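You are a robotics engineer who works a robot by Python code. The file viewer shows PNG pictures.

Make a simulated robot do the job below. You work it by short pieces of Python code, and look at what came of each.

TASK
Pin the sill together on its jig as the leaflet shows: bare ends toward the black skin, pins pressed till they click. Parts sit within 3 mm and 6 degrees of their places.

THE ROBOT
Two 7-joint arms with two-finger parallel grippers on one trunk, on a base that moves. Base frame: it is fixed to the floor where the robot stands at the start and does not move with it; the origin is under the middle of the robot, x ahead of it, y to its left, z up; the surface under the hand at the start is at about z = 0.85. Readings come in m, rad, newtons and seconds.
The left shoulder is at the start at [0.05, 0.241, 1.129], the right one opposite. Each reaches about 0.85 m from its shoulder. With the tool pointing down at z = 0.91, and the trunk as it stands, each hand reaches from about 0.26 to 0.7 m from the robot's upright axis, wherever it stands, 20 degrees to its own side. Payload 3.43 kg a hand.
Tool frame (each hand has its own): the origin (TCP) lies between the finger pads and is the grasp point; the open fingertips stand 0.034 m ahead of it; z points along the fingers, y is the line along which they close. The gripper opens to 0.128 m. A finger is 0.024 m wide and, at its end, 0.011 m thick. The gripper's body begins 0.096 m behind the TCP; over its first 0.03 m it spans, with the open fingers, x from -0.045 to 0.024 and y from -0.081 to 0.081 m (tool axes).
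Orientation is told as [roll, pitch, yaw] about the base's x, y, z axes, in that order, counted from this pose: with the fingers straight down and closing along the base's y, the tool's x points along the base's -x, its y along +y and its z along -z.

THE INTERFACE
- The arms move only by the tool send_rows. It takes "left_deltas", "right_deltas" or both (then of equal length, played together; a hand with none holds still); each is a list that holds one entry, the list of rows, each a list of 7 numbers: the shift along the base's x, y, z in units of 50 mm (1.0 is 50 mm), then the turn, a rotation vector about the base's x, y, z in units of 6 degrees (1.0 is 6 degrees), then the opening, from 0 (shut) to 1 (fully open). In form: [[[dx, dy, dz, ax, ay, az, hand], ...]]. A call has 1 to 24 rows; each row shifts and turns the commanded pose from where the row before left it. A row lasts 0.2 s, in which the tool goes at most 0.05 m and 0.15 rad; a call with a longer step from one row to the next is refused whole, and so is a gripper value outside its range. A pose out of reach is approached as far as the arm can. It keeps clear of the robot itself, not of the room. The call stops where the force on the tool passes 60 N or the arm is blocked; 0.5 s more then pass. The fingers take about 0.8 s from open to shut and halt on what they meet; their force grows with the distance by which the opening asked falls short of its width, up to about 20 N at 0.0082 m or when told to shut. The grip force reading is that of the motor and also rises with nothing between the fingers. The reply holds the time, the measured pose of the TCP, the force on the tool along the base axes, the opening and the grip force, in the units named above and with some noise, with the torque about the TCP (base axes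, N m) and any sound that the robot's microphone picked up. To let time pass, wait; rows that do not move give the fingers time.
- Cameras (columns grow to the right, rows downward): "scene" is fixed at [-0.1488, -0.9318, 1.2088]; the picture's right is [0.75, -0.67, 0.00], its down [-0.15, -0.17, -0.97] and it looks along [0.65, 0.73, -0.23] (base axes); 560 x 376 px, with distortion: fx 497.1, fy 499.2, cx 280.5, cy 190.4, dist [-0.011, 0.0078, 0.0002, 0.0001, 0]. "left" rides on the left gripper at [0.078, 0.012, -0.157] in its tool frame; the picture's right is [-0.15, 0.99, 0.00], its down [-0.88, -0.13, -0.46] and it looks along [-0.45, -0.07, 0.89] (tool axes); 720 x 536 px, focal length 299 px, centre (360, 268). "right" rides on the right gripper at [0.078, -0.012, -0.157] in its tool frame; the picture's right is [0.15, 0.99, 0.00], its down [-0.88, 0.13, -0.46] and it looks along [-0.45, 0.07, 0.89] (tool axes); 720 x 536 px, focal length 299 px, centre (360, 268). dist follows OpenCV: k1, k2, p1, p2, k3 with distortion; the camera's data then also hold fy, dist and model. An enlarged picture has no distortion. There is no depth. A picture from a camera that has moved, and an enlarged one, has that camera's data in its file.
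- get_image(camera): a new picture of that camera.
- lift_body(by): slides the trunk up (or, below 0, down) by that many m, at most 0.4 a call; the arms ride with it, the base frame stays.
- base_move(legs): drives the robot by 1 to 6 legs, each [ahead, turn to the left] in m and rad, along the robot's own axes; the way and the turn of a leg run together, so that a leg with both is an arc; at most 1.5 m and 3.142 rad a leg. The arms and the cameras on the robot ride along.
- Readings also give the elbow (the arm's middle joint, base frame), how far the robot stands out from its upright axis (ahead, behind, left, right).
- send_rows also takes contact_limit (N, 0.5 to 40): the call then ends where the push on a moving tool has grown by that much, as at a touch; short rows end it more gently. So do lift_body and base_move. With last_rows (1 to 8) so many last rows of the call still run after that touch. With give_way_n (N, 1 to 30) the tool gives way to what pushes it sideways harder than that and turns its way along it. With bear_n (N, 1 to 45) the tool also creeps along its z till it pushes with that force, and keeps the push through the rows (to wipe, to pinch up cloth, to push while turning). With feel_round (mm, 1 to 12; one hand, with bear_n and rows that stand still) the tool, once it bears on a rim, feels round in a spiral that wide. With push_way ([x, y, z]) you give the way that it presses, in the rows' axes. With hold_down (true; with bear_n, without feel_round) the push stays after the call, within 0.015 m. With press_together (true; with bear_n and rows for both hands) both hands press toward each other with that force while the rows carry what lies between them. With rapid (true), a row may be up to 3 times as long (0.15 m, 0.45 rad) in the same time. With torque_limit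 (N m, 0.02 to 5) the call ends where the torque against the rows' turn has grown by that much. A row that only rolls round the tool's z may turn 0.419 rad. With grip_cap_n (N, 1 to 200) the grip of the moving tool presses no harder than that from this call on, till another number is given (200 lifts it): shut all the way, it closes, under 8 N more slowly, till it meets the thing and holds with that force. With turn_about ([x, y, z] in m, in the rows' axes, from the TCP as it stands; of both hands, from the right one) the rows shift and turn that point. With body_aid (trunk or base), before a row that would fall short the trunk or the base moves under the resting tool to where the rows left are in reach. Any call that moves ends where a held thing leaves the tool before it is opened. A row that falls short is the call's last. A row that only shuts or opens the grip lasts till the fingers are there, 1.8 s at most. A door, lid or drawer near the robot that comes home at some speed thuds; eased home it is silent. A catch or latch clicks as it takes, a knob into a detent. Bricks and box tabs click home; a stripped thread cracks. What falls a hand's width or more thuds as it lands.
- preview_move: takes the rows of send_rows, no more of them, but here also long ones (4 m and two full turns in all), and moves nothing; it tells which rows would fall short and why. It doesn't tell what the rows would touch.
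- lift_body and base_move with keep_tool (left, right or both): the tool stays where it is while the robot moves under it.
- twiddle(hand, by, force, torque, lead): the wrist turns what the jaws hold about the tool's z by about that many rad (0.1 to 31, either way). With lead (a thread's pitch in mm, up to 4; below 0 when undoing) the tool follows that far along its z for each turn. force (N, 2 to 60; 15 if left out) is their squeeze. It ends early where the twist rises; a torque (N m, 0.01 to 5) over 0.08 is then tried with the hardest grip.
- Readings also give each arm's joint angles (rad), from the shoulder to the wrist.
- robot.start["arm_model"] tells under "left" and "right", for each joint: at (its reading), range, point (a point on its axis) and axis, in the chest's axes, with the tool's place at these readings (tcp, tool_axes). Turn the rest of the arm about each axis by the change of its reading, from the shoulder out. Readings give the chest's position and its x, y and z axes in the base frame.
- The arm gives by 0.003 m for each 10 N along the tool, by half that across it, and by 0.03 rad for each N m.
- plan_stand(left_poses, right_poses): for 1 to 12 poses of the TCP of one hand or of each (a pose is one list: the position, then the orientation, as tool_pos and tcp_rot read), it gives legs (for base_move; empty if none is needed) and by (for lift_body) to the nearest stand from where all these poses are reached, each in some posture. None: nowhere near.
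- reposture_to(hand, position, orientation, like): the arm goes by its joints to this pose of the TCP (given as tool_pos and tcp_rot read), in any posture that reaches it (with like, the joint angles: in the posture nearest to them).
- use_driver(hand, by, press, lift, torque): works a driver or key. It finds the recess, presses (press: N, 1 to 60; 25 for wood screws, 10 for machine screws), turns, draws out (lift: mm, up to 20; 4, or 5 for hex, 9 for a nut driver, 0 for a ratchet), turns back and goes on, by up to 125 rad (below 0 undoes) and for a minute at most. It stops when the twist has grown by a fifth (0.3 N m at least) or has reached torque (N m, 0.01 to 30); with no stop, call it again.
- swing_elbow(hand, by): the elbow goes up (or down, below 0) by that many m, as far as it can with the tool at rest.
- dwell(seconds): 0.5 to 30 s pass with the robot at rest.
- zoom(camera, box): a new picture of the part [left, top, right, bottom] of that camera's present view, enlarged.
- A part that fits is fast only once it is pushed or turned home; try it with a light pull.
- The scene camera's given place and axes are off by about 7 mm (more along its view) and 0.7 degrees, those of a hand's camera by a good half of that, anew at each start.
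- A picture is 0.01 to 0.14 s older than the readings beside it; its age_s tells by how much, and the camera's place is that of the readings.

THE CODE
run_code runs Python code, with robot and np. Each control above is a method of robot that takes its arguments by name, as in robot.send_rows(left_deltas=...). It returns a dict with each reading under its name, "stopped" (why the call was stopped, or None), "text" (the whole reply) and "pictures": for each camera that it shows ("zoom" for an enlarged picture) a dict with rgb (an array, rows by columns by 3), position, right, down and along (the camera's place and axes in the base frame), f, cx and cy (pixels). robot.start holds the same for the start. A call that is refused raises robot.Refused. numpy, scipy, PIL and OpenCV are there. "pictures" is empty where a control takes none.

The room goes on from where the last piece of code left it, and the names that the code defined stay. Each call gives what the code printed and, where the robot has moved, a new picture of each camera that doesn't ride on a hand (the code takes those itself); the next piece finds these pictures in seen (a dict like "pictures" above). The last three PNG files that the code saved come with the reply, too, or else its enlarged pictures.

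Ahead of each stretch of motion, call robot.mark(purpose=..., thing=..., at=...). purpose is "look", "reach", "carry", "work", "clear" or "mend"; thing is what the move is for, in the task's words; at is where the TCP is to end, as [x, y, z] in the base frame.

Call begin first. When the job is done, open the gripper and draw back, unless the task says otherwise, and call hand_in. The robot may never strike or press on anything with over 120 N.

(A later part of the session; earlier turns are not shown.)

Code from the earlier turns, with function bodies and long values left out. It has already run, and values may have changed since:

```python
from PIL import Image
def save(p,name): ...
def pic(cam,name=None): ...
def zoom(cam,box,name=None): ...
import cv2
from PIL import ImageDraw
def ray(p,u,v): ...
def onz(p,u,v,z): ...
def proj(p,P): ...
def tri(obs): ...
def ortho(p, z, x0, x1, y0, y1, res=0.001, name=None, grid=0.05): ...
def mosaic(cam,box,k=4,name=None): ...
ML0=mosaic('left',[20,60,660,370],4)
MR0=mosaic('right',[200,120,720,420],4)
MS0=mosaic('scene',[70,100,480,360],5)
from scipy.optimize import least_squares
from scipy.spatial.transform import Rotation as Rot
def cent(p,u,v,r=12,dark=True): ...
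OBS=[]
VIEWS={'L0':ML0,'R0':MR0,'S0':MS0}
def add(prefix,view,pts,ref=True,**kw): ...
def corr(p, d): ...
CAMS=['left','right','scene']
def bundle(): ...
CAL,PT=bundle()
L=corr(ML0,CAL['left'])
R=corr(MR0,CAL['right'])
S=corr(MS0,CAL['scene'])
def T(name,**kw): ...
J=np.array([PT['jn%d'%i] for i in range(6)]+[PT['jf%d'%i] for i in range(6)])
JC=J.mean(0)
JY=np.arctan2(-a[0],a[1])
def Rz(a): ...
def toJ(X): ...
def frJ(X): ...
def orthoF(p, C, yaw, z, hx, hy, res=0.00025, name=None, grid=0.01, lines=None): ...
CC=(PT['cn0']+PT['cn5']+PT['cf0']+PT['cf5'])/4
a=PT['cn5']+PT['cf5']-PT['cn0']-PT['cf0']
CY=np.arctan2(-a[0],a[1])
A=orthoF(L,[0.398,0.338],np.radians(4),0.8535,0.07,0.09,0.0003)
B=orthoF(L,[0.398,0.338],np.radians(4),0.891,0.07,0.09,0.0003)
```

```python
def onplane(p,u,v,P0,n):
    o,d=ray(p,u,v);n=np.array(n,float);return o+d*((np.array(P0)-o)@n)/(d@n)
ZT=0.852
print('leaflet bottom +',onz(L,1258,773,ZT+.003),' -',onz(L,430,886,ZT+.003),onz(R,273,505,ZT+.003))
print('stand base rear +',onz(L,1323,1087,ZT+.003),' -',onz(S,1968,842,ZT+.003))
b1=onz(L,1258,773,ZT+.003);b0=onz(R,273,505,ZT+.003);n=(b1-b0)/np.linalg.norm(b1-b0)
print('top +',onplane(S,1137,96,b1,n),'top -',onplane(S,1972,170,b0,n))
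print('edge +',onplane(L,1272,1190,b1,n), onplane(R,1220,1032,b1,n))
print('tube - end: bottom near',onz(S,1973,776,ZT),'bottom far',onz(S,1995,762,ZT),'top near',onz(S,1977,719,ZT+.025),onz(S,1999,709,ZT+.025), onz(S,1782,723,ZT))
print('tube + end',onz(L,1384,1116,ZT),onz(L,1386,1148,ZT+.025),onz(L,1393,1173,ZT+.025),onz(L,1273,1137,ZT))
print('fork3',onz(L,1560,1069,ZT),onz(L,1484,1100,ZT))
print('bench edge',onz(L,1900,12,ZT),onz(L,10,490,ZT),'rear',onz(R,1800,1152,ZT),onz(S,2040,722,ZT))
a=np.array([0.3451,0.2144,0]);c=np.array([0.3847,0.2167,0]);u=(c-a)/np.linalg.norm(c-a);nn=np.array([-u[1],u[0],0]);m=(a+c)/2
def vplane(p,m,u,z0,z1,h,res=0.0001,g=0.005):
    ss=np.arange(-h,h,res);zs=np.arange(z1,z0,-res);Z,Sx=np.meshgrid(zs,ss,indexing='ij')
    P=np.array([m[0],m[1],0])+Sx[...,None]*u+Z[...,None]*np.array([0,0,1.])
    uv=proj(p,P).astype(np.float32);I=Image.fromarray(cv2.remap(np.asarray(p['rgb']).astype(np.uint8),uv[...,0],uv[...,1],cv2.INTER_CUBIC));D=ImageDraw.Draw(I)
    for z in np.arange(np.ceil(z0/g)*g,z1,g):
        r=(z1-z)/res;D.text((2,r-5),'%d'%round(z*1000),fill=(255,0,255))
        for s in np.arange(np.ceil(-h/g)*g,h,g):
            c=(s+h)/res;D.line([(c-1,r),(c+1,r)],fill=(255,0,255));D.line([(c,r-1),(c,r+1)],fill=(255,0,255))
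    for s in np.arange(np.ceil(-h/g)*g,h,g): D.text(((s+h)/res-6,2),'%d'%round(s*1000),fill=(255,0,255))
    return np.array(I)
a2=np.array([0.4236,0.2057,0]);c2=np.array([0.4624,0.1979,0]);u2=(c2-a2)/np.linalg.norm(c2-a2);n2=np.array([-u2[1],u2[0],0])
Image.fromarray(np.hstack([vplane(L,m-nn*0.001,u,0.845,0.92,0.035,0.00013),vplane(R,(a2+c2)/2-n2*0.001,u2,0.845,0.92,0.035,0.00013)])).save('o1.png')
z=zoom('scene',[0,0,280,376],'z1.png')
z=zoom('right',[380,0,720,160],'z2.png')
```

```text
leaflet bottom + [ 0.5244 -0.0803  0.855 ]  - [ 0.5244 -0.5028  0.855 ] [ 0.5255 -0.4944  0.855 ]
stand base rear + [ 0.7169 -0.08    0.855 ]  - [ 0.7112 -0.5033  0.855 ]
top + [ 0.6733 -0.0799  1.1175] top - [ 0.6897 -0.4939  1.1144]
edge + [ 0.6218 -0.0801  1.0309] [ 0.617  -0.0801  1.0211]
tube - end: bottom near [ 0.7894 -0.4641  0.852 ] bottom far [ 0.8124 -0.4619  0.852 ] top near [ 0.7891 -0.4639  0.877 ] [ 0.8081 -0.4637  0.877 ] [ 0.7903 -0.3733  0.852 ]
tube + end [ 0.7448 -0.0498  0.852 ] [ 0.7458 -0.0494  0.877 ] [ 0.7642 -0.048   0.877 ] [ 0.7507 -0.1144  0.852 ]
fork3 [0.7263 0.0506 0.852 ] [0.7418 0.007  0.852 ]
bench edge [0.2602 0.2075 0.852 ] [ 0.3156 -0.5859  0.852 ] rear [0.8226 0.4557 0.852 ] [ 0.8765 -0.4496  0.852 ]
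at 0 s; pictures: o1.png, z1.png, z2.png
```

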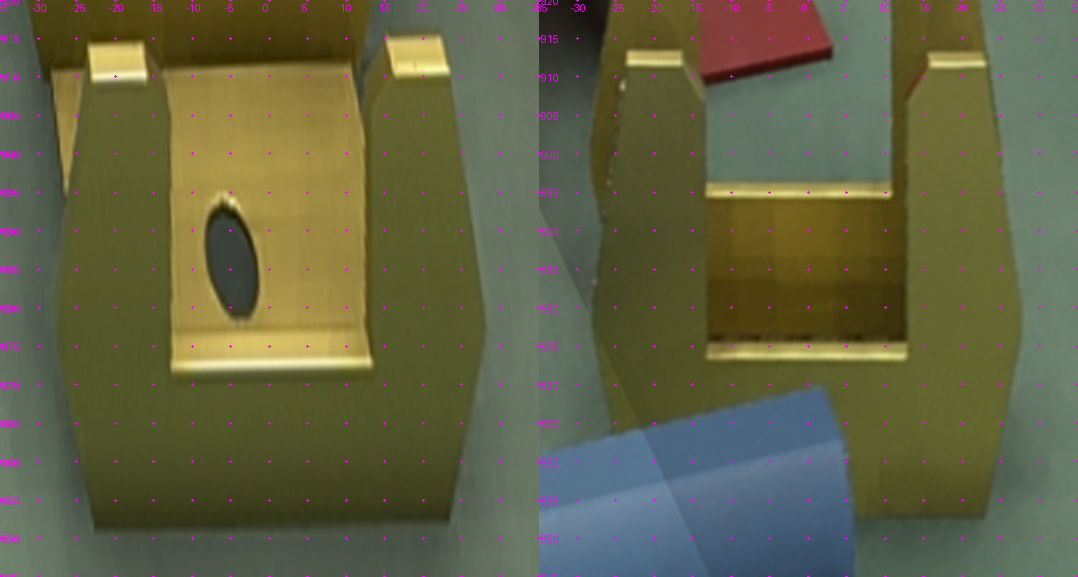

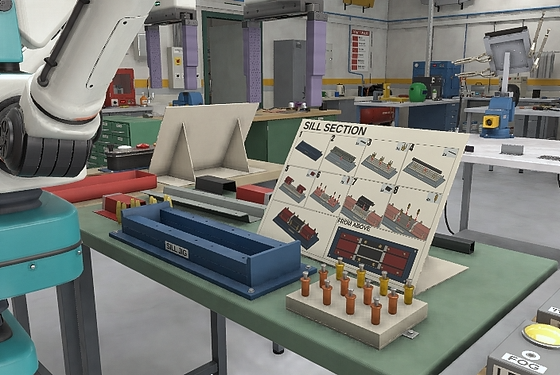

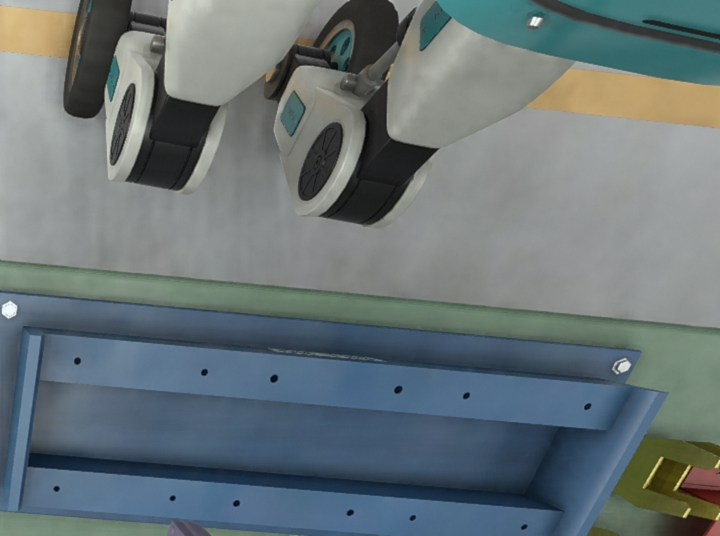

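```python
RB=np.diag([-1.,1,-1])
def Rof(rpy):return Rot.from_euler('xyz',rpy).as_matrix()@RB
def rpyof(R):return Rot.from_matrix(R@RB).as_euler('xyz')
def Ry(deg):return Rof([0,0,np.radians(deg)])
ST=dict(robot.start)
AM=robot.start['arm_model']
CMD={h:[np.array(AM[h]['tcp'])+[0,0,1.129],Ry(0),1.0] for h in ['left','right']}
def meas(h):return np.array(ST[h+'_tool_pos']),Rof(ST[h+'_tcp_rot'])
def sync(h):
    p,R_=meas(h);CMD[h][0]=p;CMD[h][1]=R_
def mkrows(h,wps,v=0.045,w=0.135,blend=0.04,ease=True,n=None,start=None):
    # wps: list of (pos,R or None,opening or None); smooth path through rounded corners
    p0,R0_,g0=start or CMD[h]
    P=[np.array(p0)];Rs=[R0_];G=[g0]
    for q in wps:
        P.append(np.array(q[0],float));Rs.append(q[1] if len(q)>1 and q[1] is not None else Rs[-1]);G.append(q[2] if len(q)>2 and q[2] is not None else G[-1])
    T_=[0]
    for i in range(1,len(P)):
        T_.append(T_[-1]+max(np.linalg.norm(P[i]-P[i-1])/v,Rot.from_matrix(Rs[i]@Rs[i-1].T).magnitude()/w,1e-3))
    T_=np.array(T_);tot=T_[-1]
    from scipy.spatial.transform import Slerp
    sl=Slerp(T_,Rot.from_matrix(np.array(Rs)));P=np.array(P)
    def pos(t):
        f=lambda s:np.array([np.interp(s,T_,P[:,k]) for k in range(3)])
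        for i in range(1,len(P)-1):
            b=min(blend/v,(T_[i]-T_[i-1])/2,(T_[i+1]-T_[i])/2)
            if abs(t-T_[i])<b:
                s=(t-T_[i]+b)/(2*b);return (1-s)**2*f(T_[i]-b)+2*s*(1-s)*P[i]+s*s*f(T_[i]+b)
        return f(t)
    N=n or max(1,int(np.ceil(tot+(1.3 if ease and tot>0.5 else 0))))
    wt=np.ones(N)
    if ease and N>=3:
        wt[0]=wt[-1]=0.45
        if N>=6: wt[1]=wt[-2]=0.9
    ts=np.minimum(np.cumsum(wt)/wt.sum()*tot,tot)
    rows=[];pp,RR=P[0],Rs[0];path=[]
    for t in ts:
        p=pos(t);R_=sl(t).as_matrix()
        rows.append([*((p-pp)/0.05),*(np.degrees(Rot.from_matrix(R_@RR.T).as_rotvec())/6),float(np.clip(np.interp(t,T_,G),0,1))])
        pp,RR=p,R_;path.append((p,R_))
    return [[float(x) for x in r] for r in rows],[P[-1],Rs[-1],G[-1]],path
def show(r,hs=('left','right')):
    for h in hs:
        print(h,'pos',np.array(r[h+'_tool_pos']),'rpy',np.round(np.degrees(r[h+'_tcp_rot']),2),'F',r[h+'_ft_force'],'T',r[h+'_wrist_torque'],'open',r[h+'_opening'],'grip',r[h+'_grasp_force'],'err mm',np.round((np.array(r[h+'_tool_pos'])-CMD[h][0])*1000,1))
    extra=[l for l in r['text'].split('\n') if not any(l.startswith(k) for k in ['left_tool','left_tcp','left_ft_force:','left_wrist','left_open','left_grasp','left_joint','left_elbow','right_tool','right_tcp','right_ft_force:','right_wrist','right_open','right_grasp','right_joint','right_elbow','trunk t','robot x','stands','chest'])]
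    print('  ',' | '.join(extra),'| stopped:',r['stopped'])
def send(rows,ends,quiet=False,**kw):
    global ST
    n=max(len(x) for x in rows.values())
    for h in rows: rows[h]=rows[h]+[[0,0,0,0,0,0,rows[h][-1][6]]]*(n-len(rows[h]))
    for i in range(0,n,24):
        r=robot.send_rows(**{h+'_deltas':[rows[h][i:i+24]] for h in rows},**kw);ST=r
        if r['stopped']:break
    for h in rows:
        CMD[h]=list(ends[h])
        if r['stopped'] or 'bear_n' in kw or 'give_way_n' in kw: sync(h)
    if not quiet: show(r,list(rows))
    return r
def go(h,wps,v=0.045,w=0.135,blend=0.04,ease=True,n=None,hold=0,quiet=False,**kw):
    rows,end,_=mkrows(h,wps,v,w,blend,ease,n)
    rows+=[[0,0,0,0,0,0,rows[-1][6]]]*hold
    return send({h:rows},{h:end},quiet,**kw)
def grip(h,g,n=1,**kw):
    return send({h:[[0,0,0,0,0,0,float(g)]]*n},{h:[CMD[h][0],CMD[h][1],g]},**kw)
def prev(h,wps,**kw):
    rows,end,_=mkrows(h,wps,v=0.12,w=0.4,ease=False,**kw)
    r=robot.preview_move(**{h+'_deltas':[rows[:24]]});print(len(rows),r['text']);return r
def fk(h,q,chest=(0,0,1.129),head=0):
    m=AM[h];Rr=np.eye(3);t=np.zeros(3);pts=[]
    for i in range(7):
        p=np.array(m['point'][i]);pts.append(Rr@p+t)
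        Ri=Rot.from_rotvec(np.array(m['axis'][i])/np.linalg.norm(m['axis'][i])*(q[i]-m['at'][i])).as_matrix()
        t=t+Rr@(p-Ri@p);Rr=Rr@Ri
    pts.append(Rr@np.array(m['tcp'])+t);Rb=Rz(head)
    return np.array(pts)@Rb.T+np.array(chest),Rb@Rr@np.array(m['tool_axes']).T
yc=np.degrees(CY)-90;yj=np.degrees(JY)-90
r=prev('left',[([CC[0],CC[1],1.05],Ry(yc)),([CC[0],CC[1],0.909],),([CC[0],CC[1],1.02],),([JC[0],JC[1],1.02],Ry(yj)),([JC[0],JC[1],0.935],)])
print(r.keys())
```

```text
10 every row is in reach
dict_keys(['stopped', 'text', 'every row is in reach', 'pictures'])
at 0 s; pictures: scene
```

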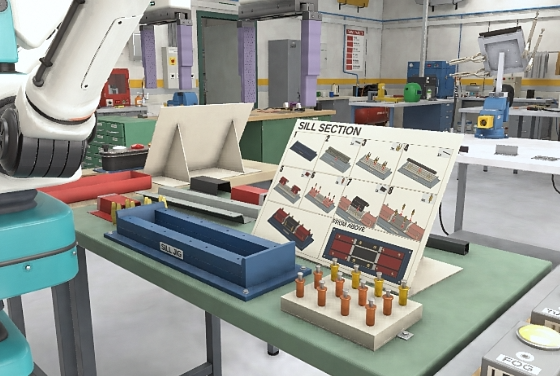

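```python
robot.mark(purpose='reach',thing='grey inner channel',at=[CC[0],CC[1],0.909])
r=go('left',[([CC[0],CC[1],1.06],Ry(yc))])
print(r['text'])
ML1=mosaic('left',[40,20,680,400],3);save(ML1,'M.png')
p=pic('left','a.png');p=pic('right','b.png')
```

```text
left pos [0.5837 0.2363 1.0605] rpy [ -0.17   0.11 -81.7 ] F [0.2, -0.7, -0.3] T [0.05, -0.01, -0.01] open 0.1279 grip 0.0 err mm [-0.1 -0.3  0.5]
   t: 2.9 | left joints allow a turn about the tool's z of: [2.094, -4.014] | stopped: None
t: 2.9
left_tool_pos: [0.5837, 0.2363, 1.0605]
left_tcp_rot: [-0.003, 0.002, -1.426]
left_ft_force: [0.2, -0.7, -0.3]
left_wrist_torque: [0.05, -0.01, -0.01]
left_opening: 0.1279
left_grasp_force: 0.0
left_joint angles: [1.911, 0.457, -1.662, 0.949, 1.787, -1.801, -0.922]
left_elbow: [0.3214, 0.3575, 1.223]
right_tool_pos: [0.3683, -0.3499, 1.2037]
right_tcp_rot: [0.002, 0.0, 0.0]
right_ft_force: [0.0, 0.3, -0.6]
right_wrist_torque: [0.0, 0.0, 0.02]
right_opening: 0.128
right_grasp_force: 0.1
right_joint angles: [-0.166, 2.339, 0.606, 1.578, -0.777, 1.836, -2.712]
right_elbow: [0.1036, -0.4548, 1.3496]
left joints allow a turn about the tool's z of: [2.094, -4.014]
trunk travel left (down, up): [-0.3, 0.101]
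robot x, y, heading: [-0.0008, 0.0014, 0.003]
stands out: [0.667, 0.28, 0.423, 0.529]
chest position: [-0.0013, 0.0003, 1.1282]
chest axes: [[1.0, 0.0, 0.0001], [0.0, 1.0, 0.0001], [-0.0001, -0.0001, 1.0]]
at 3 s; pictures: scene, M.png, a.png, b.png
```

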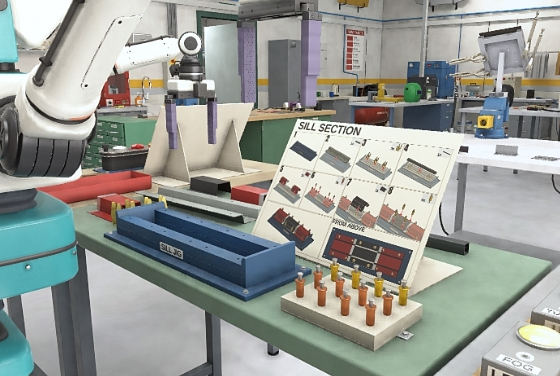

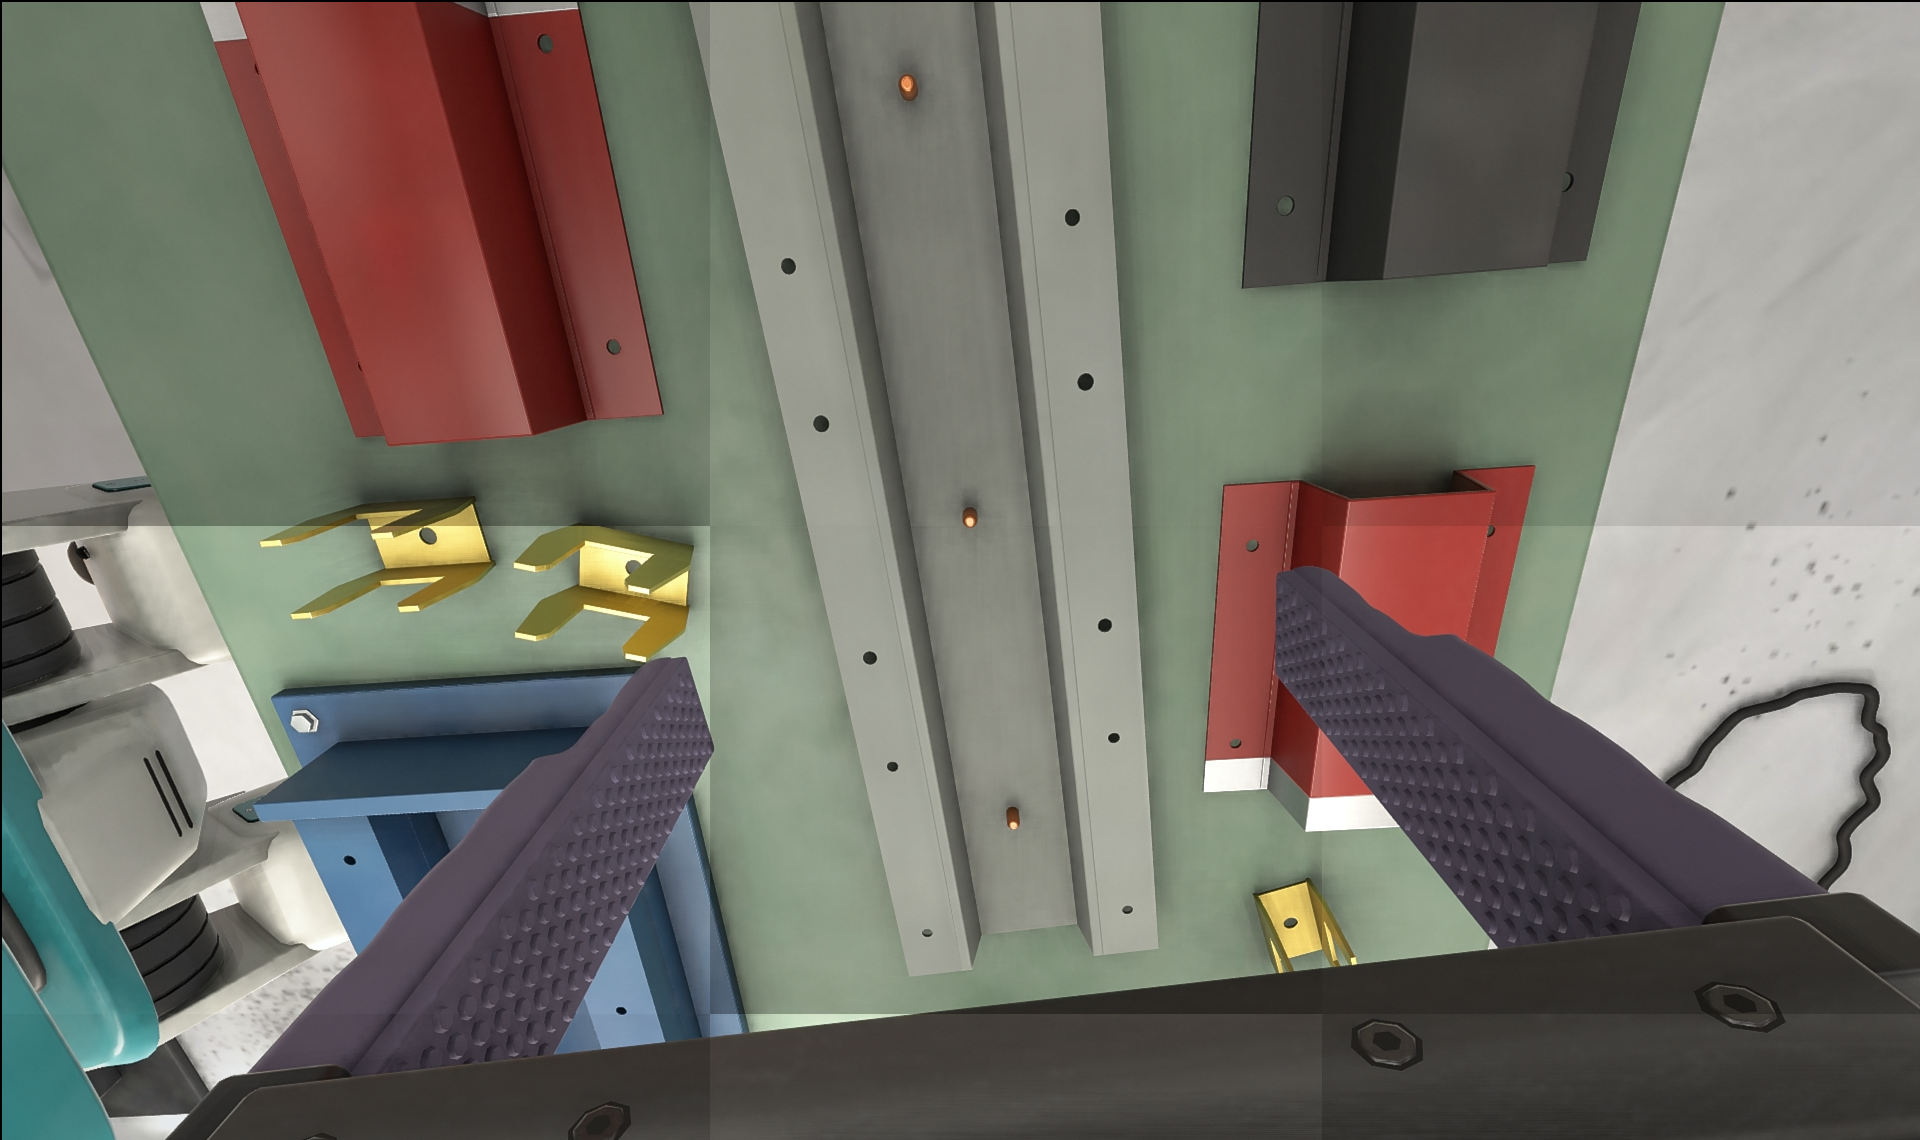

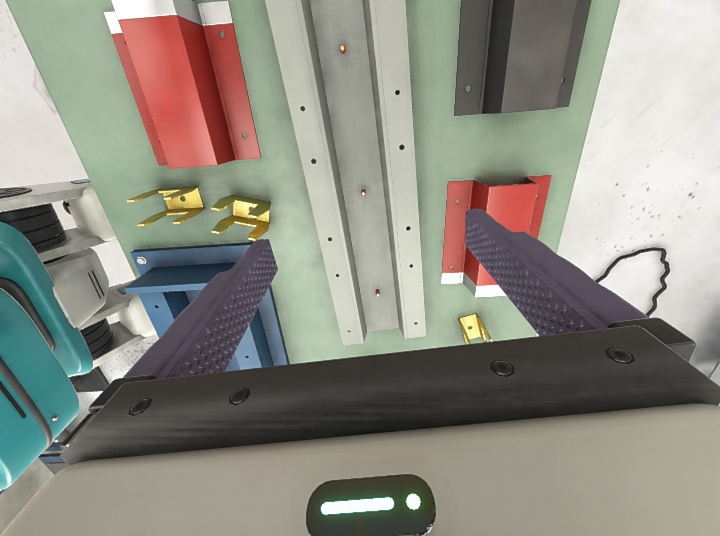

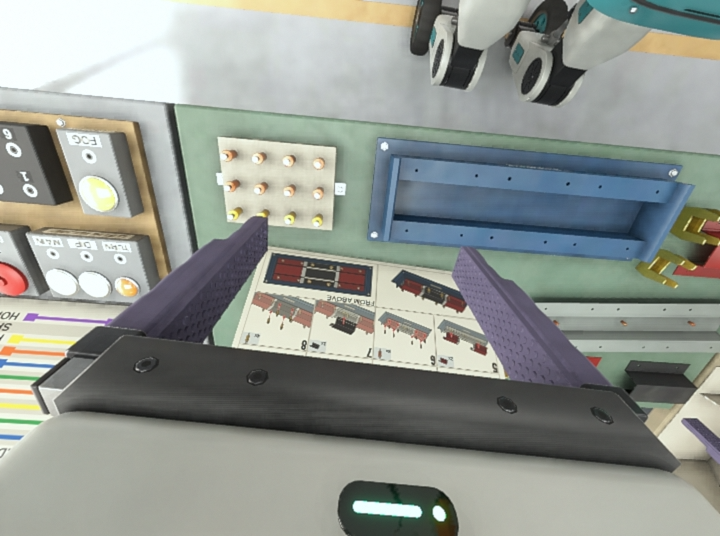

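View /workdir/runs/start0/M.png

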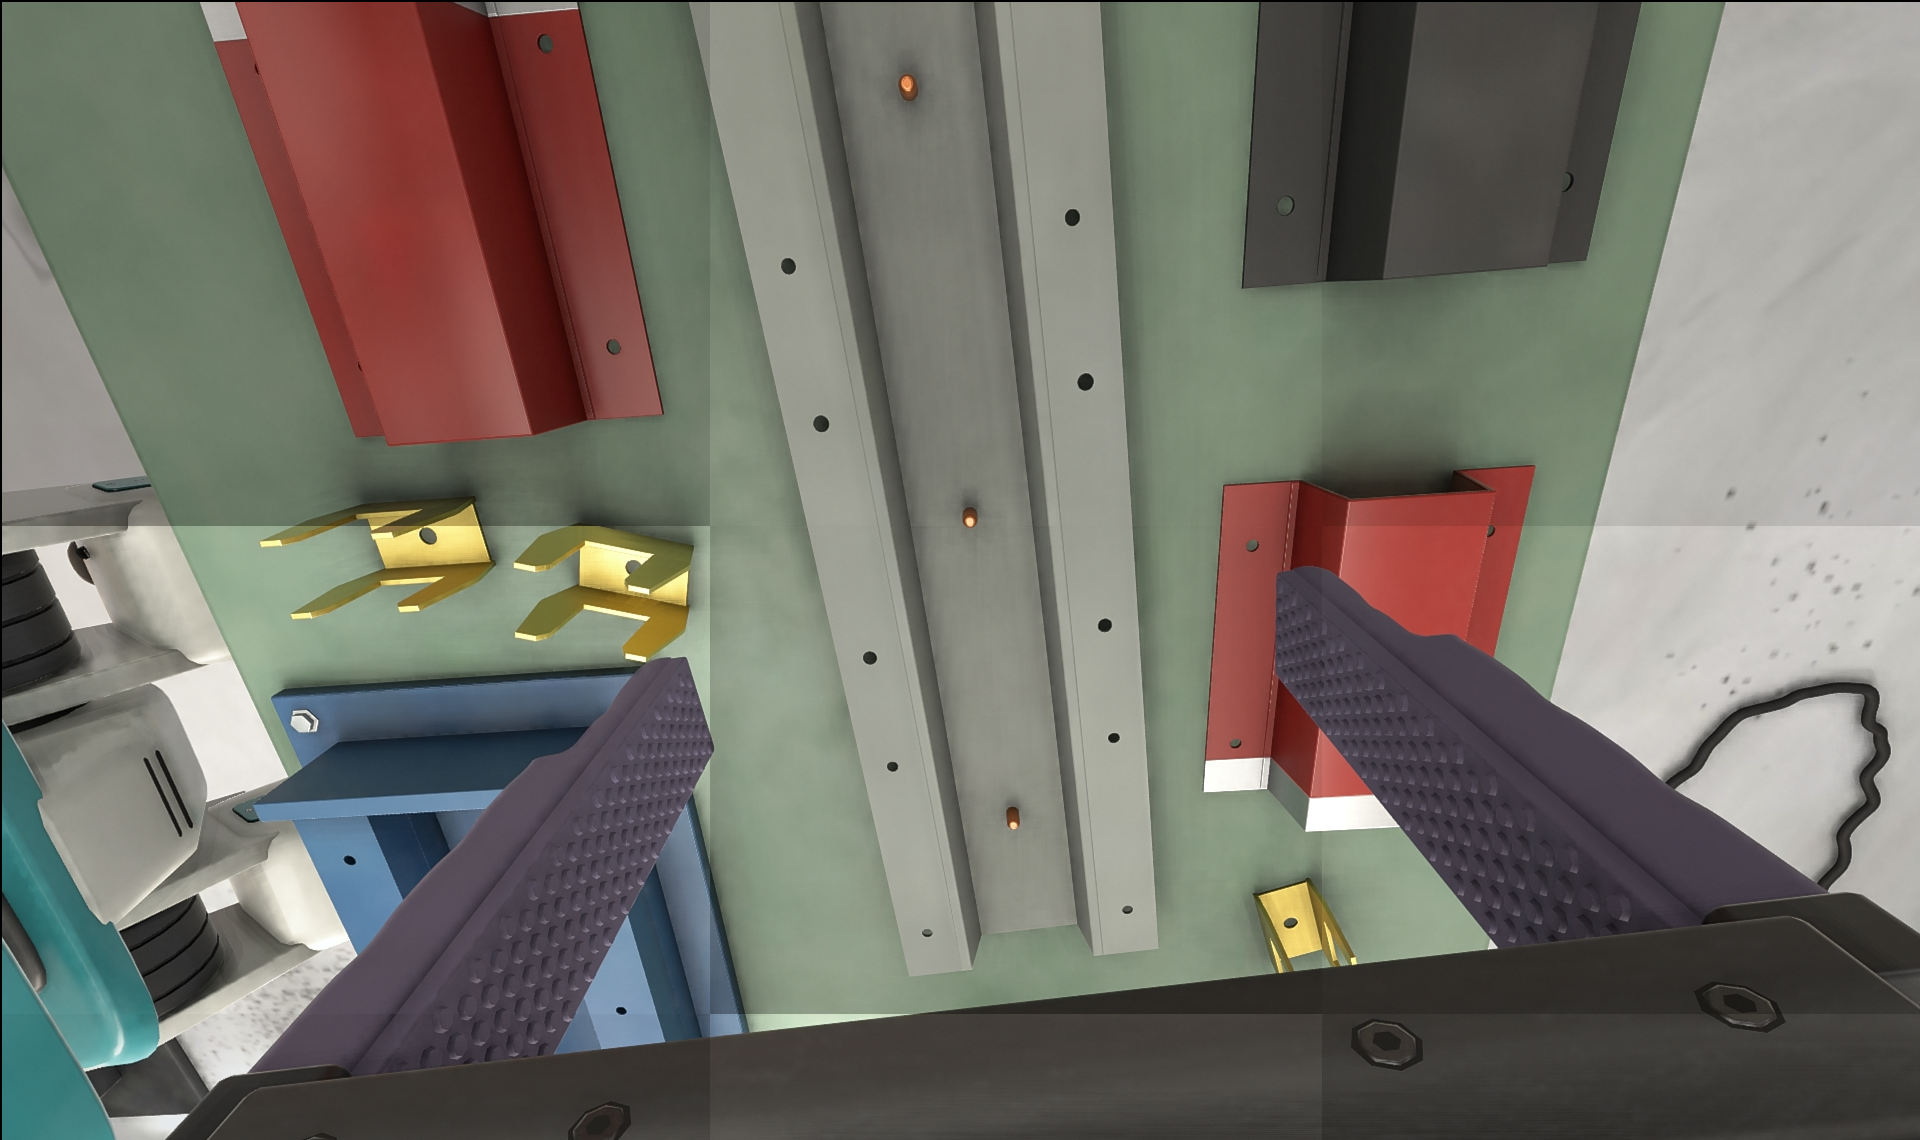

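```python
VIEWS['L1']=ML1
add('cn','L1',[(927,932),(892,766),(870,658),(821,424),(788,266)])
add('cf','L1',[(1127,910),(1113,737),(1105,625),(1085,382),(1072,217)])
add('jn','L1',[None]*5+[(349,860)]);add('jf','L1',[None]*4+[(621,1010)])
add('r1h','L1',[(545,43),(613,346)]);add('r1h','L0',[(2310,457),(2090,503)])
add('r2h','L1',[(1252,545),(1235,743)]);add('r2h','L0',[(1885,992),(1714,1021)])
add('bh','L1',[(1285,205)],False);add('bh','R0',[(1756,983)],False)
add('f1t','L1',[(271,543),(302,615),(383,536),(409,608)],False);add('f1t','L0',[(2048,254),(1972,271),(2043,370),(1970,386)],False)
add('f2t','L1',[(526,567),(526,637),(638,591),(636,658)],False);add('f2t','L0',[(2001,502),(1933,497),(1971,601),(1906,596)],False)
add('f1h','L1',[(428,535)],False);add('f1h','L0',[(1939,310)],False)
NOM={'left':(np.array([0.078,0.012,-0.157])),'right':np.array([0.078,-0.012,-0.157])}
def toolcam(p,h,st):
    # picture's camera expressed in the tool frame, from the reading beside it
    P,R_=np.array(st[h+'_tool_pos']),Rof(st[h+'_tcp_rot'])
    q=dict(p);q['position']=R_.T@(np.array(p['position'])-P)
    for k in ['right','down','along']:q[k]=R_.T@np.array(p[k])
    return q
for p,h,st in [(ML0,'left',robot.start),(ML1,'left',ST),(MR0,'right',robot.start)]:
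    q=toolcam(p,h,st);print(q['position'],q['right'],q['down'],q['along'])
z=zoom('left',[235,225,305,277],'z1.png');z2=zoom('left',[440,198,510,250],'z2.png')
print(z['f'],z['cx'],z['cy'],z2['f'],z2['cx'],z2['cy'])
```

```text
[ 0.0776  0.0124 -0.1566] [-0.1476  0.9891  0.0014] [-0.8795 -0.1305 -0.4576] [-0.4524 -0.0688  0.8891]
[ 0.0773  0.0143 -0.1559] [-0.1457  0.9893  0.0017] [-0.881  -0.1289 -0.4552] [-0.4501 -0.0679  0.8904]
[ 0.0786 -0.011  -0.1577] [ 0.1477  0.989  -0.0007] [-0.8803  0.1311 -0.4558] [-0.4507  0.0679  0.8901]
3077.0 1285.7 442.9 3077.0 -822.9 720.6
at 3 s; pictures: z1.png, z2.png
```

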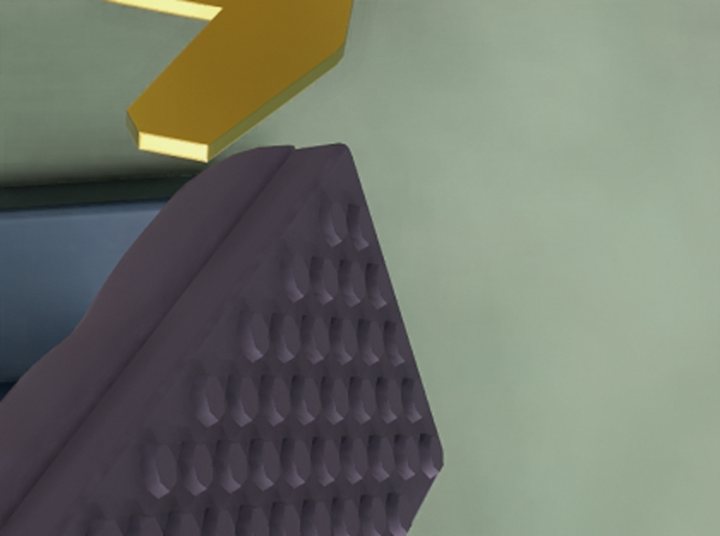

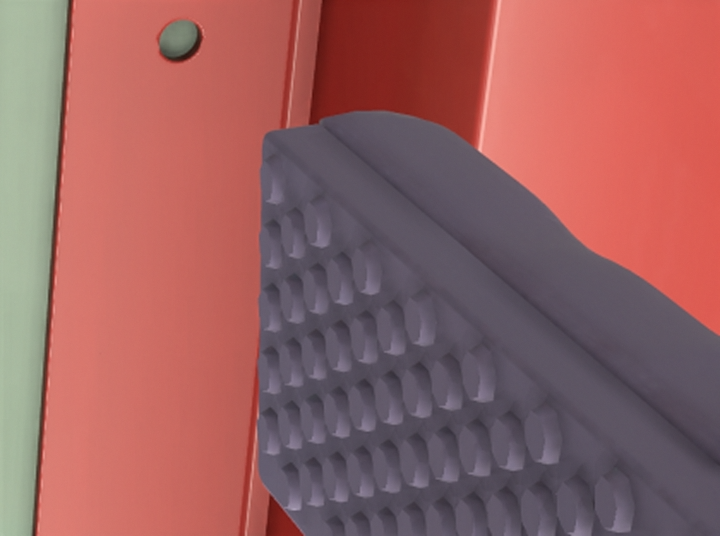

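```python
def nommount(h):
    s=1 if h=='left' else -1
    al=np.array([-0.4512,-0.0682*s,0.8898]);al/=np.linalg.norm(al)
    rt=np.array([al[1],-al[0],0.]);rt/=np.linalg.norm(rt)
    return NOM[h],np.stack([rt,np.cross(al,rt),al],1)
def camR(p):
    U,_,Vt=np.linalg.svd(np.stack([p['right'],p['down'],p['along']],1));return U@Vt
def fuse(p,h,st,cmd=None):
    P,R_=np.array(st[h+'_tool_pos']),Rof(st[h+'_tcp_rot'])
    t,M=nommount(h);Rc=camR(p)@M.T
    Rm=Rot.from_matrix(np.array([R_,Rc])).mean().as_matrix()
    Pc=np.array(p['position'])-Rm@t
    Pm=0.8*P+0.2*Pc if cmd is None else 0.5*P+0.12*Pc+0.38*np.array(cmd)
    p['tool']=(Pm,Rm);p['cam']=h;p['raw']=(P,Pc)
    return p
def mount(h,d):
    t,M=nommount(h);return t+M@d[:3],M@Rot.from_rotvec(d[3:6]).as_matrix()
def camof(p,d=None,e=np.zeros(6),tool=None):
    if d is None:d=CAL[p['cam']]
    if p['cam']=='scene':return corr(p,d)
    P,R_=tool or p['tool'];P=P+e[:3];R_=Rot.from_rotvec(e[3:]).as_matrix()@R_
    t,M=mount(p['cam'],d);q=dict(p);q['position']=P+R_@t;q['right'],q['down'],q['along']=(R_@M).T
    return q
def intool(p):return camof(p,tool=(np.zeros(3),np.eye(3)))
fuse(ML0,'left',robot.start,np.array(AM['left']['tcp'])+[0,0,1.129]);fuse(MR0,'right',robot.start,np.array(AM['right']['tcp'])+[0,0,1.129]);fuse(ML1,'left',ST,CMD['left'][0])
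# fingertip inner corners (view, u, v, sign x, sign y)
FT=[('L1',686.5,656.5,1,-1),('L1',714,750,-1,-1),('L1',1277,572,1,1),('L1',1275.5,675,-1,1),
    ('R0',273,391,-1*-1,-1),('R0',271,517,-1,-1),('R0',1046,504,1,1),('R0',1006,623,-1,1)]
def bundle(verbose=True):
    names=sorted({o[0] for o in OBS});names=[n for n in names if sum(o[0]==n for o in OBS)>1]
    ob=[o for o in OBS if o[0] in names]
    X0=np.array([tri([(camof(VIEWS[o[1]]),o[2],o[3]) for o in ob if o[0]==n])[0] for n in names])
    idx={n:i for i,n in enumerate(names)};vk=list(VIEWS);nv=len(vk)
    sig=np.array([.0025]*3+[.004]*3+[.0025]*3+[.004]*3+[.004,.004,.007]+[.007]*3+[.001,.0007,.0005]+([.00035]*3+[.0008]*3)*nv)
    n0=len(sig)
    per={k:([idx[o[0]] for o in ob if o[1]==k],np.array([o[2:4] for o in ob if o[1]==k])) for k in vk}
    def res(x):
        D=x[:18].reshape(3,6);fg=x[18:21];E=x[21:n0].reshape(-1,6);X=x[n0:].reshape(-1,3)
        r=[x[:n0]/sig]
        for i,k in enumerate(vk):
            if not len(per[k][0]):continue
            p=VIEWS[k];q=camof(p,D[CAMS.index(p['cam'])],E[i])
            r.append(((proj(q,X[per[k][0]])-per[k][1])/0.5).ravel())
        for k,u,v,sx,sy in FT:
            p=VIEWS[k];q=camof(p,D[CAMS.index(p['cam'])],tool=(np.zeros(3),np.eye(3)))
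            r.append((proj(q,[sx*(0.012+fg[0]),sy*(0.064+fg[2]),0.034+fg[1]])-[u,v])/1.5)
        return np.concatenate(r)
    s=least_squares(res,np.r_[np.zeros(n0),X0.ravel()],x_scale=0.001)
    cal=dict(zip(CAMS,s.x[:18].reshape(3,6)))
    if verbose:
        print('rms',np.sqrt(np.mean(s.fun[n0:]**2))*0.5,np.abs(s.fun[n0:]).max()*.5,'finger',s.x[18:21],'ft res',s.fun[-2*len(FT):]*1.5);print(cal)
        print({k:np.round(e*1000,1) for k,e in zip(vk,s.x[21:n0].reshape(-1,6))})
    return cal,dict(zip(names,s.x[n0:].reshape(-1,3))),dict(zip(vk,s.x[21:n0].reshape(-1,6)))
CAL,PT,EV=bundle()
def upd():
    global JC,JY
    J=np.array([PT['jn%d'%i] for i in range(6)]+[PT['jf%d'%i] for i in range(6)])
    JC=J.mean(0);a=(J[5]+J[11]-J[0]-J[6]);JY=np.arctan2(-a[0],a[1]);print('jig',JC,np.degrees(JY),np.linalg.norm(a)/2,J[[0,5,6,11],2])
upd()
CC=(PT['cn0']+PT['cn5']+PT['cf0']+PT['cf5'])/4;a=PT['cn5']+PT['cf5']-PT['cn0']-PT['cf0'];CY=np.arctan2(-a[0],a[1]);print(CC,np.degrees(CY))
for n,X in PT.items():
    if n[0] in 'rbf':print(n,X)
```

```text
rms 0.2447739618132751 0.9386326774072131 finger [-0.0004 -0.0005  0.0009] ft res [-0.385   1.4275  0.4876 -0.6607 -0.2457  1.4525 -0.0073 -1.8217  0.2749 -1.8098  0.015   2.1557 -0.5669 -0.3756 -0.2713 -0.2815]
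{'left': array([-0.0056,  0.0004,  0.0049, -0.0022,  0.0022, -0.0006]), 'right': array([-0.0025, -0.0019,  0.0019,  0.0053, -0.0004, -0.0048]), 'scene': array([-0.0007, -0.0001, -0.0061,  0.0052,  0.0059,  0.0015])}
{'L0': array([-0.1, -0.1,  0. ,  0.1, -0.1, -0.3]), 'R0': array([0.1, 0.1, 0.1, 0. , 0.2, 0.1]), 'S0': array([ 0., -0.,  0.,  0., -0.,  0.]), 'L1': array([ 0.1,  0. , -0.1, -0. , -0.1,  0.3])}
jig [ 0.3815 -0.084   0.9003] 3.903889815470126 0.36961385782252854 [0.8998 0.9006 0.9001 0.9007]
[0.5823 0.2305 0.8782] 8.394024807320545
bh0 [0.6907 0.3364 0.8534]
f1h0 [0.3634 0.2222 0.8521]
f1t0 [0.3432 0.2339 0.9094]
f1t1 [0.3449 0.2081 0.9091]
f1t2 [0.3822 0.2364 0.9094]
f1t3 [0.3839 0.2106 0.9093]
f2t0 [0.4286 0.2256 0.9096]
f2t1 [0.4229 0.1999 0.9094]
f2t2 [0.4663 0.2172 0.9104]
f2t3 [0.4609 0.1919 0.9094]
r1h0 [0.4447 0.3812 0.8538]
r1h1 [0.4508 0.292  0.8524]
r2h0 [0.6966 0.2177 0.8528]
r2h1 [0.7022 0.1282 0.8532]
at 3 s; pictures: none, as the robot has not moved
```

```python
yc=np.degrees(CY)-90
r=go('left',[([CC[0],CC[1],0.922],Ry(yc))])
def view(h,box,k,key=None,name=None,usecmd=True):
    p=mosaic(h,box,k,name);fuse(p,h,ST,CMD[h][0] if usecmd else None)
    if key:VIEWS[key]=p
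    return p
ML2=view('left',[60,20,660,370],3,'L2','M.png')
def autoadd(key,names,r=14,dark=True,pts=None):
    p=VIEWS[key];q=camof(p);H,W=p['rgb'].shape[:2];out=[]
    for n in names:
        u,v=proj(q,(pts or PT)[n])
        if not(r+2<u<W-r-2 and r+2<v<H-r-2):continue
        c=blob(p,u,v,r,dark)
        if c is not None:OBS.append((n,key,*c));out.append((n,np.round(np.array(c)-[u,v],1).tolist()))
    print(out)
def blob(p,u,v,r,dark=True,thr=0.5):
    im=np.asarray(p['rgb']).astype(float).mean(2)
    u0,v0=int(round(u)),int(round(v));w=im[v0-r:v0+r+1,u0-r:u0+r+1]
    if w.shape!=(2*r+1,2*r+1):return None
    if not dark:w=255-w
    bg=np.median(np.r_[w[0],w[-1],w[:,0],w[:,-1]]);ws=cv2.GaussianBlur(w,(0,0),1.5)
    yy,xx=np.mgrid[-r:r+1,-r:r+1];ws[xx**2+yy**2>(r*0.5)**2]=999
    i=np.unravel_index(ws.argmin(),ws.shape);c=ws[i]
    if bg-c<12:return None
    m=((w-bg)/(c-bg)>thr).astype(np.uint8);n,lab=cv2.connectedComponents(m);m=lab==lab[i]
    if lab[i]==0 or m[0].any() or m[-1].any() or m[:,0].any() or m[:,-1].any():return None
    ys,xs=np.nonzero(m);hull=cv2.convexHull(np.c_[xs,ys].astype(np.int32));mm=np.zeros_like(lab,dtype=np.uint8);cv2.fillConvexPoly(mm,hull,1);ys,xs=np.nonzero(mm)
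    return (xs.mean()+u0-r,ys.mean()+v0-r)
for n in ['cn0','cn1','cn2','cn3','cn4','cf0','cf2','cf3','cf4','r2h0','r2h1']:print(n,proj(camof(ML2),PT[n]))
```

```text
left pos [0.5812 0.2302 0.9231] rpy [ -0.23   0.17 -81.59] F [0.4, -0.7, -0.2] T [0.03, 0.02, 0.02] open 0.1279 grip 0.0 err mm [-1.1 -0.3  1.1]
   t: 4.3 | left joints allow a turn about the tool's z of: [2.094, -3.84] | stopped: None
cn0 [ 858.3243 1185.2552]
cn1 [806.1236 977.765 ]
cn2 [769.4562 831.3782]
cn3 [681.3299 481.5496]
cn4 [614.6622 216.2699]
cf0 [1144.7453 1158.2619]
cf2 [1132.7095  786.7366]
cf3 [1120.1422  414.8558]
cf4 [1110.7967  129.5115]
r2h0 [1352.2516  658.8247]
r2h1 [1304.6281  928.0548]
at 4 s; pictures: scene, M.png
```

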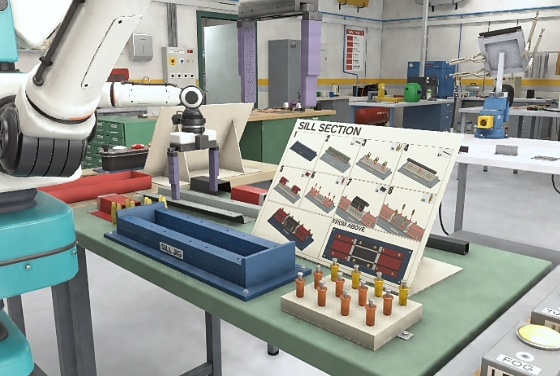

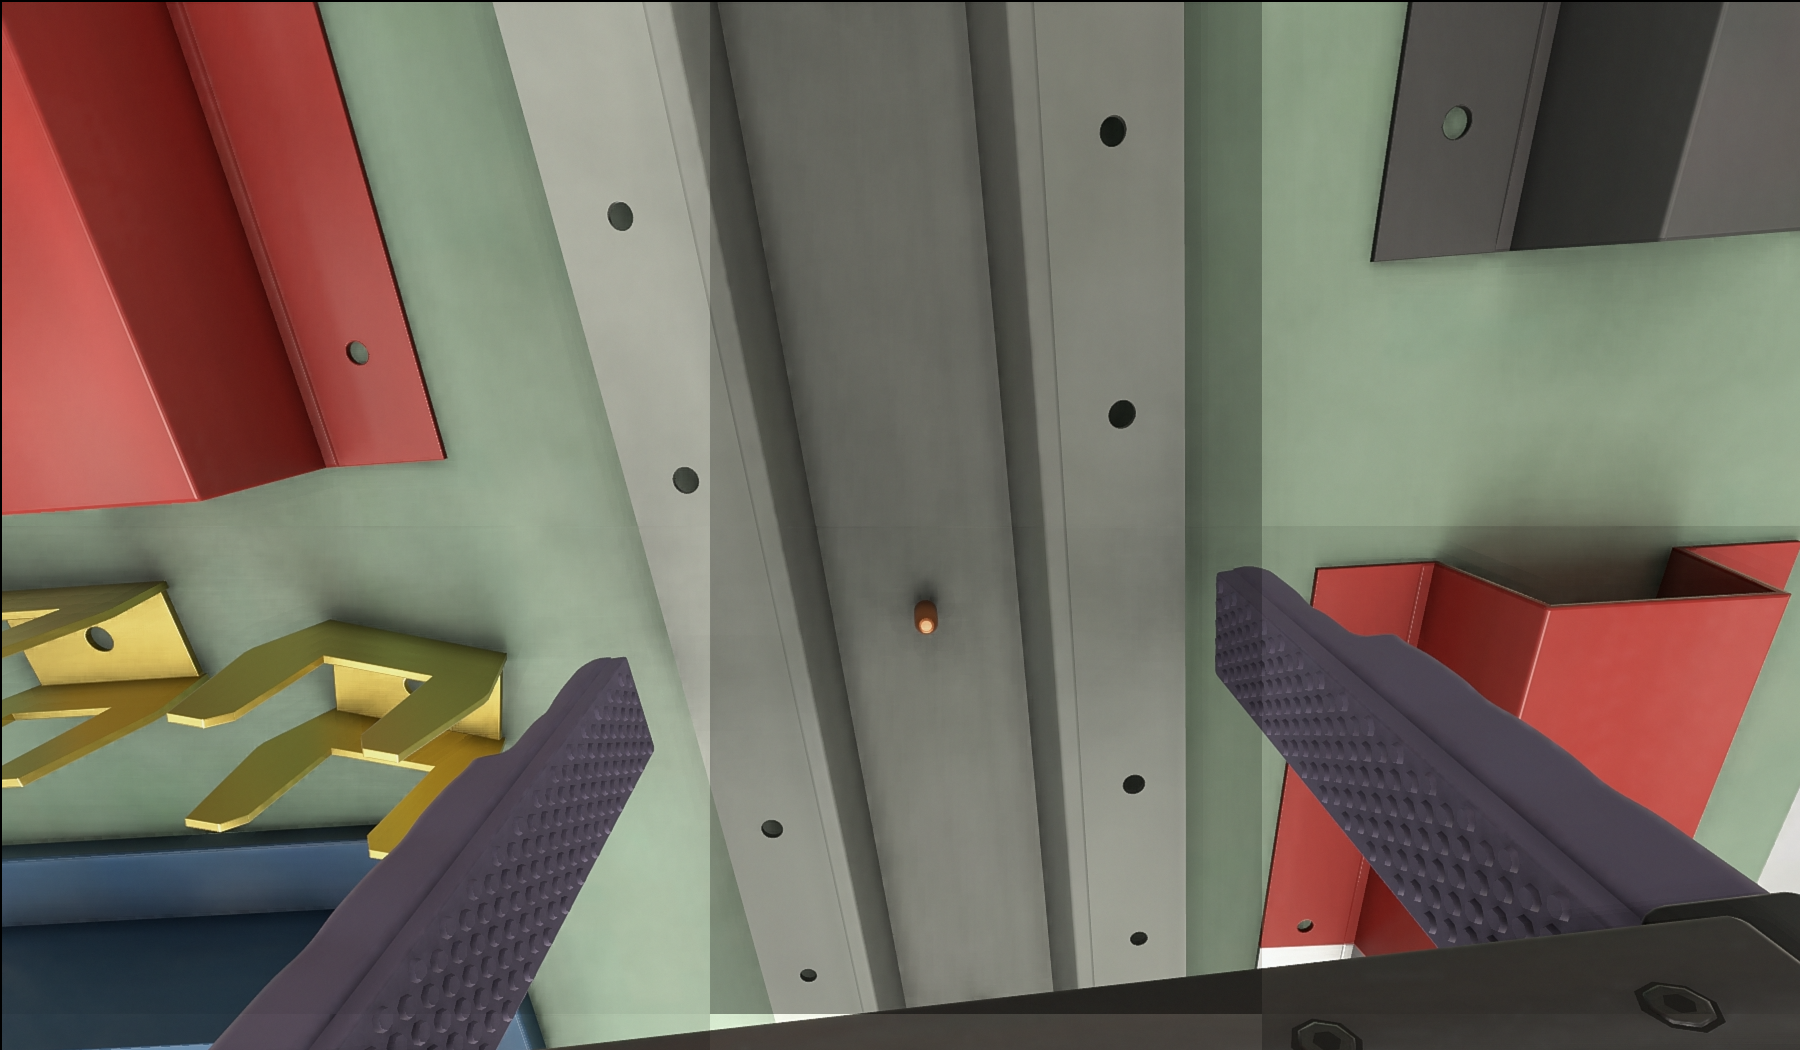

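```python
fuse(ML2,'left',ST);print(ML2['raw'])
add('cn','L2',[None,(808,975),(772,828),(686,480),(620,216)],r=20)
add('cf','L2',[None,(1139,938),(1134,784),(1122,414),(1113,131)],r=20)
add('r1h','L2',[None,(357,352)],False);add('r2h','L2',[None,(1304,925)],False);add('bh','L2',[(1456,122)],False);add('f1h','L2',[(99,638)],False)
add('f2t','L2',[(186,720),(203,826),(380,756)],False)
CAL,PT,EV=bundle();upd()
CC=(PT['cn0']+PT['cn5']+PT['cf0']+PT['cf5'])/4;a=PT['cn5']+PT['cf5']-PT['cn0']-PT['cf0'];CY=np.arctan2(-a[0],a[1]);print(CC,np.degrees(CY))
q=intool(ML2)
print([ (np.round(onz(q,*o[2:4],ST['left_tool_pos'][2]-CC[2]),4),o[0]) for o in OBS if o[1]=='L2' and o[0][0]=='c'])
```

```text
(array([0.5812, 0.2302, 0.9231]), array([0.5806, 0.2302, 0.9226]))
rms 0.25423049683401805 0.9852275751045454 finger [-0.0004 -0.0005  0.001 ] ft res [-0.3675  1.3753  0.4552 -0.6879 -0.2779  1.4758 -0.0154 -1.7929  0.3619 -1.6799  0.1061  2.271  -0.5271 -0.4145 -0.1498 -0.2839]
{'left': array([-0.0056,  0.0006,  0.0047, -0.0011,  0.0022, -0.0008]), 'right': array([-0.0024, -0.0017,  0.0017,  0.0063, -0.0007, -0.0046]), 'scene': array([-0.0009, -0.0007, -0.0069,  0.0042,  0.0062,  0.0021])}
{'L0': array([-0. , -0.1, -0. , -0. , -0.1, -0.7]), 'R0': array([ 0. ,  0. ,  0. , -0. ,  0.2,  0.1]), 'S0': array([ 0.,  0.,  0.,  0.,  0., -0.]), 'L1': array([ 0.1,  0. , -0.4, -0.4,  0.4, -0.2]), 'L2': array([-0.1,  0.1,  0.4,  0.5, -0.7,  0.9])}
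jig [ 0.3812 -0.084   0.9   ] 3.881756557040009 0.36989295526466864 [0.8996 0.9003 0.8999 0.9003]
[0.5823 0.2307 0.8776] 8.359847120544586
[(array([-0.0946, -0.0458,  0.0455]), 'cn1'), (array([-0.0445, -0.0456,  0.0455]), 'cn2'), (array([ 0.0455, -0.0451,  0.0455]), 'cn3'), (array([ 0.0952, -0.0448,  0.0455]), 'cn4'), (array([-0.0953,  0.0483,  0.0455]), 'cf1'), (array([-0.045 ,  0.0484,  0.0455]), 'cf2'), (array([0.0451, 0.0487, 0.0455]), 'cf3'), (array([0.095 , 0.0488, 0.0455]), 'cf4')]
at 4 s; pictures: none, as the robot has not moved
```

```python
yc=np.degrees(CY)-90
r=go('left',[([CC[0]+0.001,CC[1]+0.0003,0.9062],Ry(yc))],v=0.01,contact_limit=6)
if not r['stopped']:
    r=grip('left',0.0)
    p=pic('left','a.png')
```

```text
left pos [0.5812 0.2314 0.9055] rpy [ -0.11   0.17 -81.59] F [-0.5, -0.1, -0.5] T [-0.01, -0.01, 0.0] open 0.1279 grip 0.1 err mm [-2.1  0.4 -0.7]
   t: 5.5 | left joints allow a turn about the tool's z of: [2.094, -3.84] | stopped: None
left pos [0.5831 0.2321 0.9076] rpy [ -0.11   0.17 -81.59] F [0.1, -0.6, 0.6] T [0.06, 0.24, 0.01] open 0.1197 grip 20.1 err mm [-0.2  1.1  1.4]
   t: 6.6 | left_mean force: [-0.31, -0.15, 0.26] | right_mean force: [-0.23, 0.02, -0.05] | left joints allow a turn about the tool's z of: [2.094, -3.84] | stopped: None
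at 7 s; pictures: scene, a.png
```

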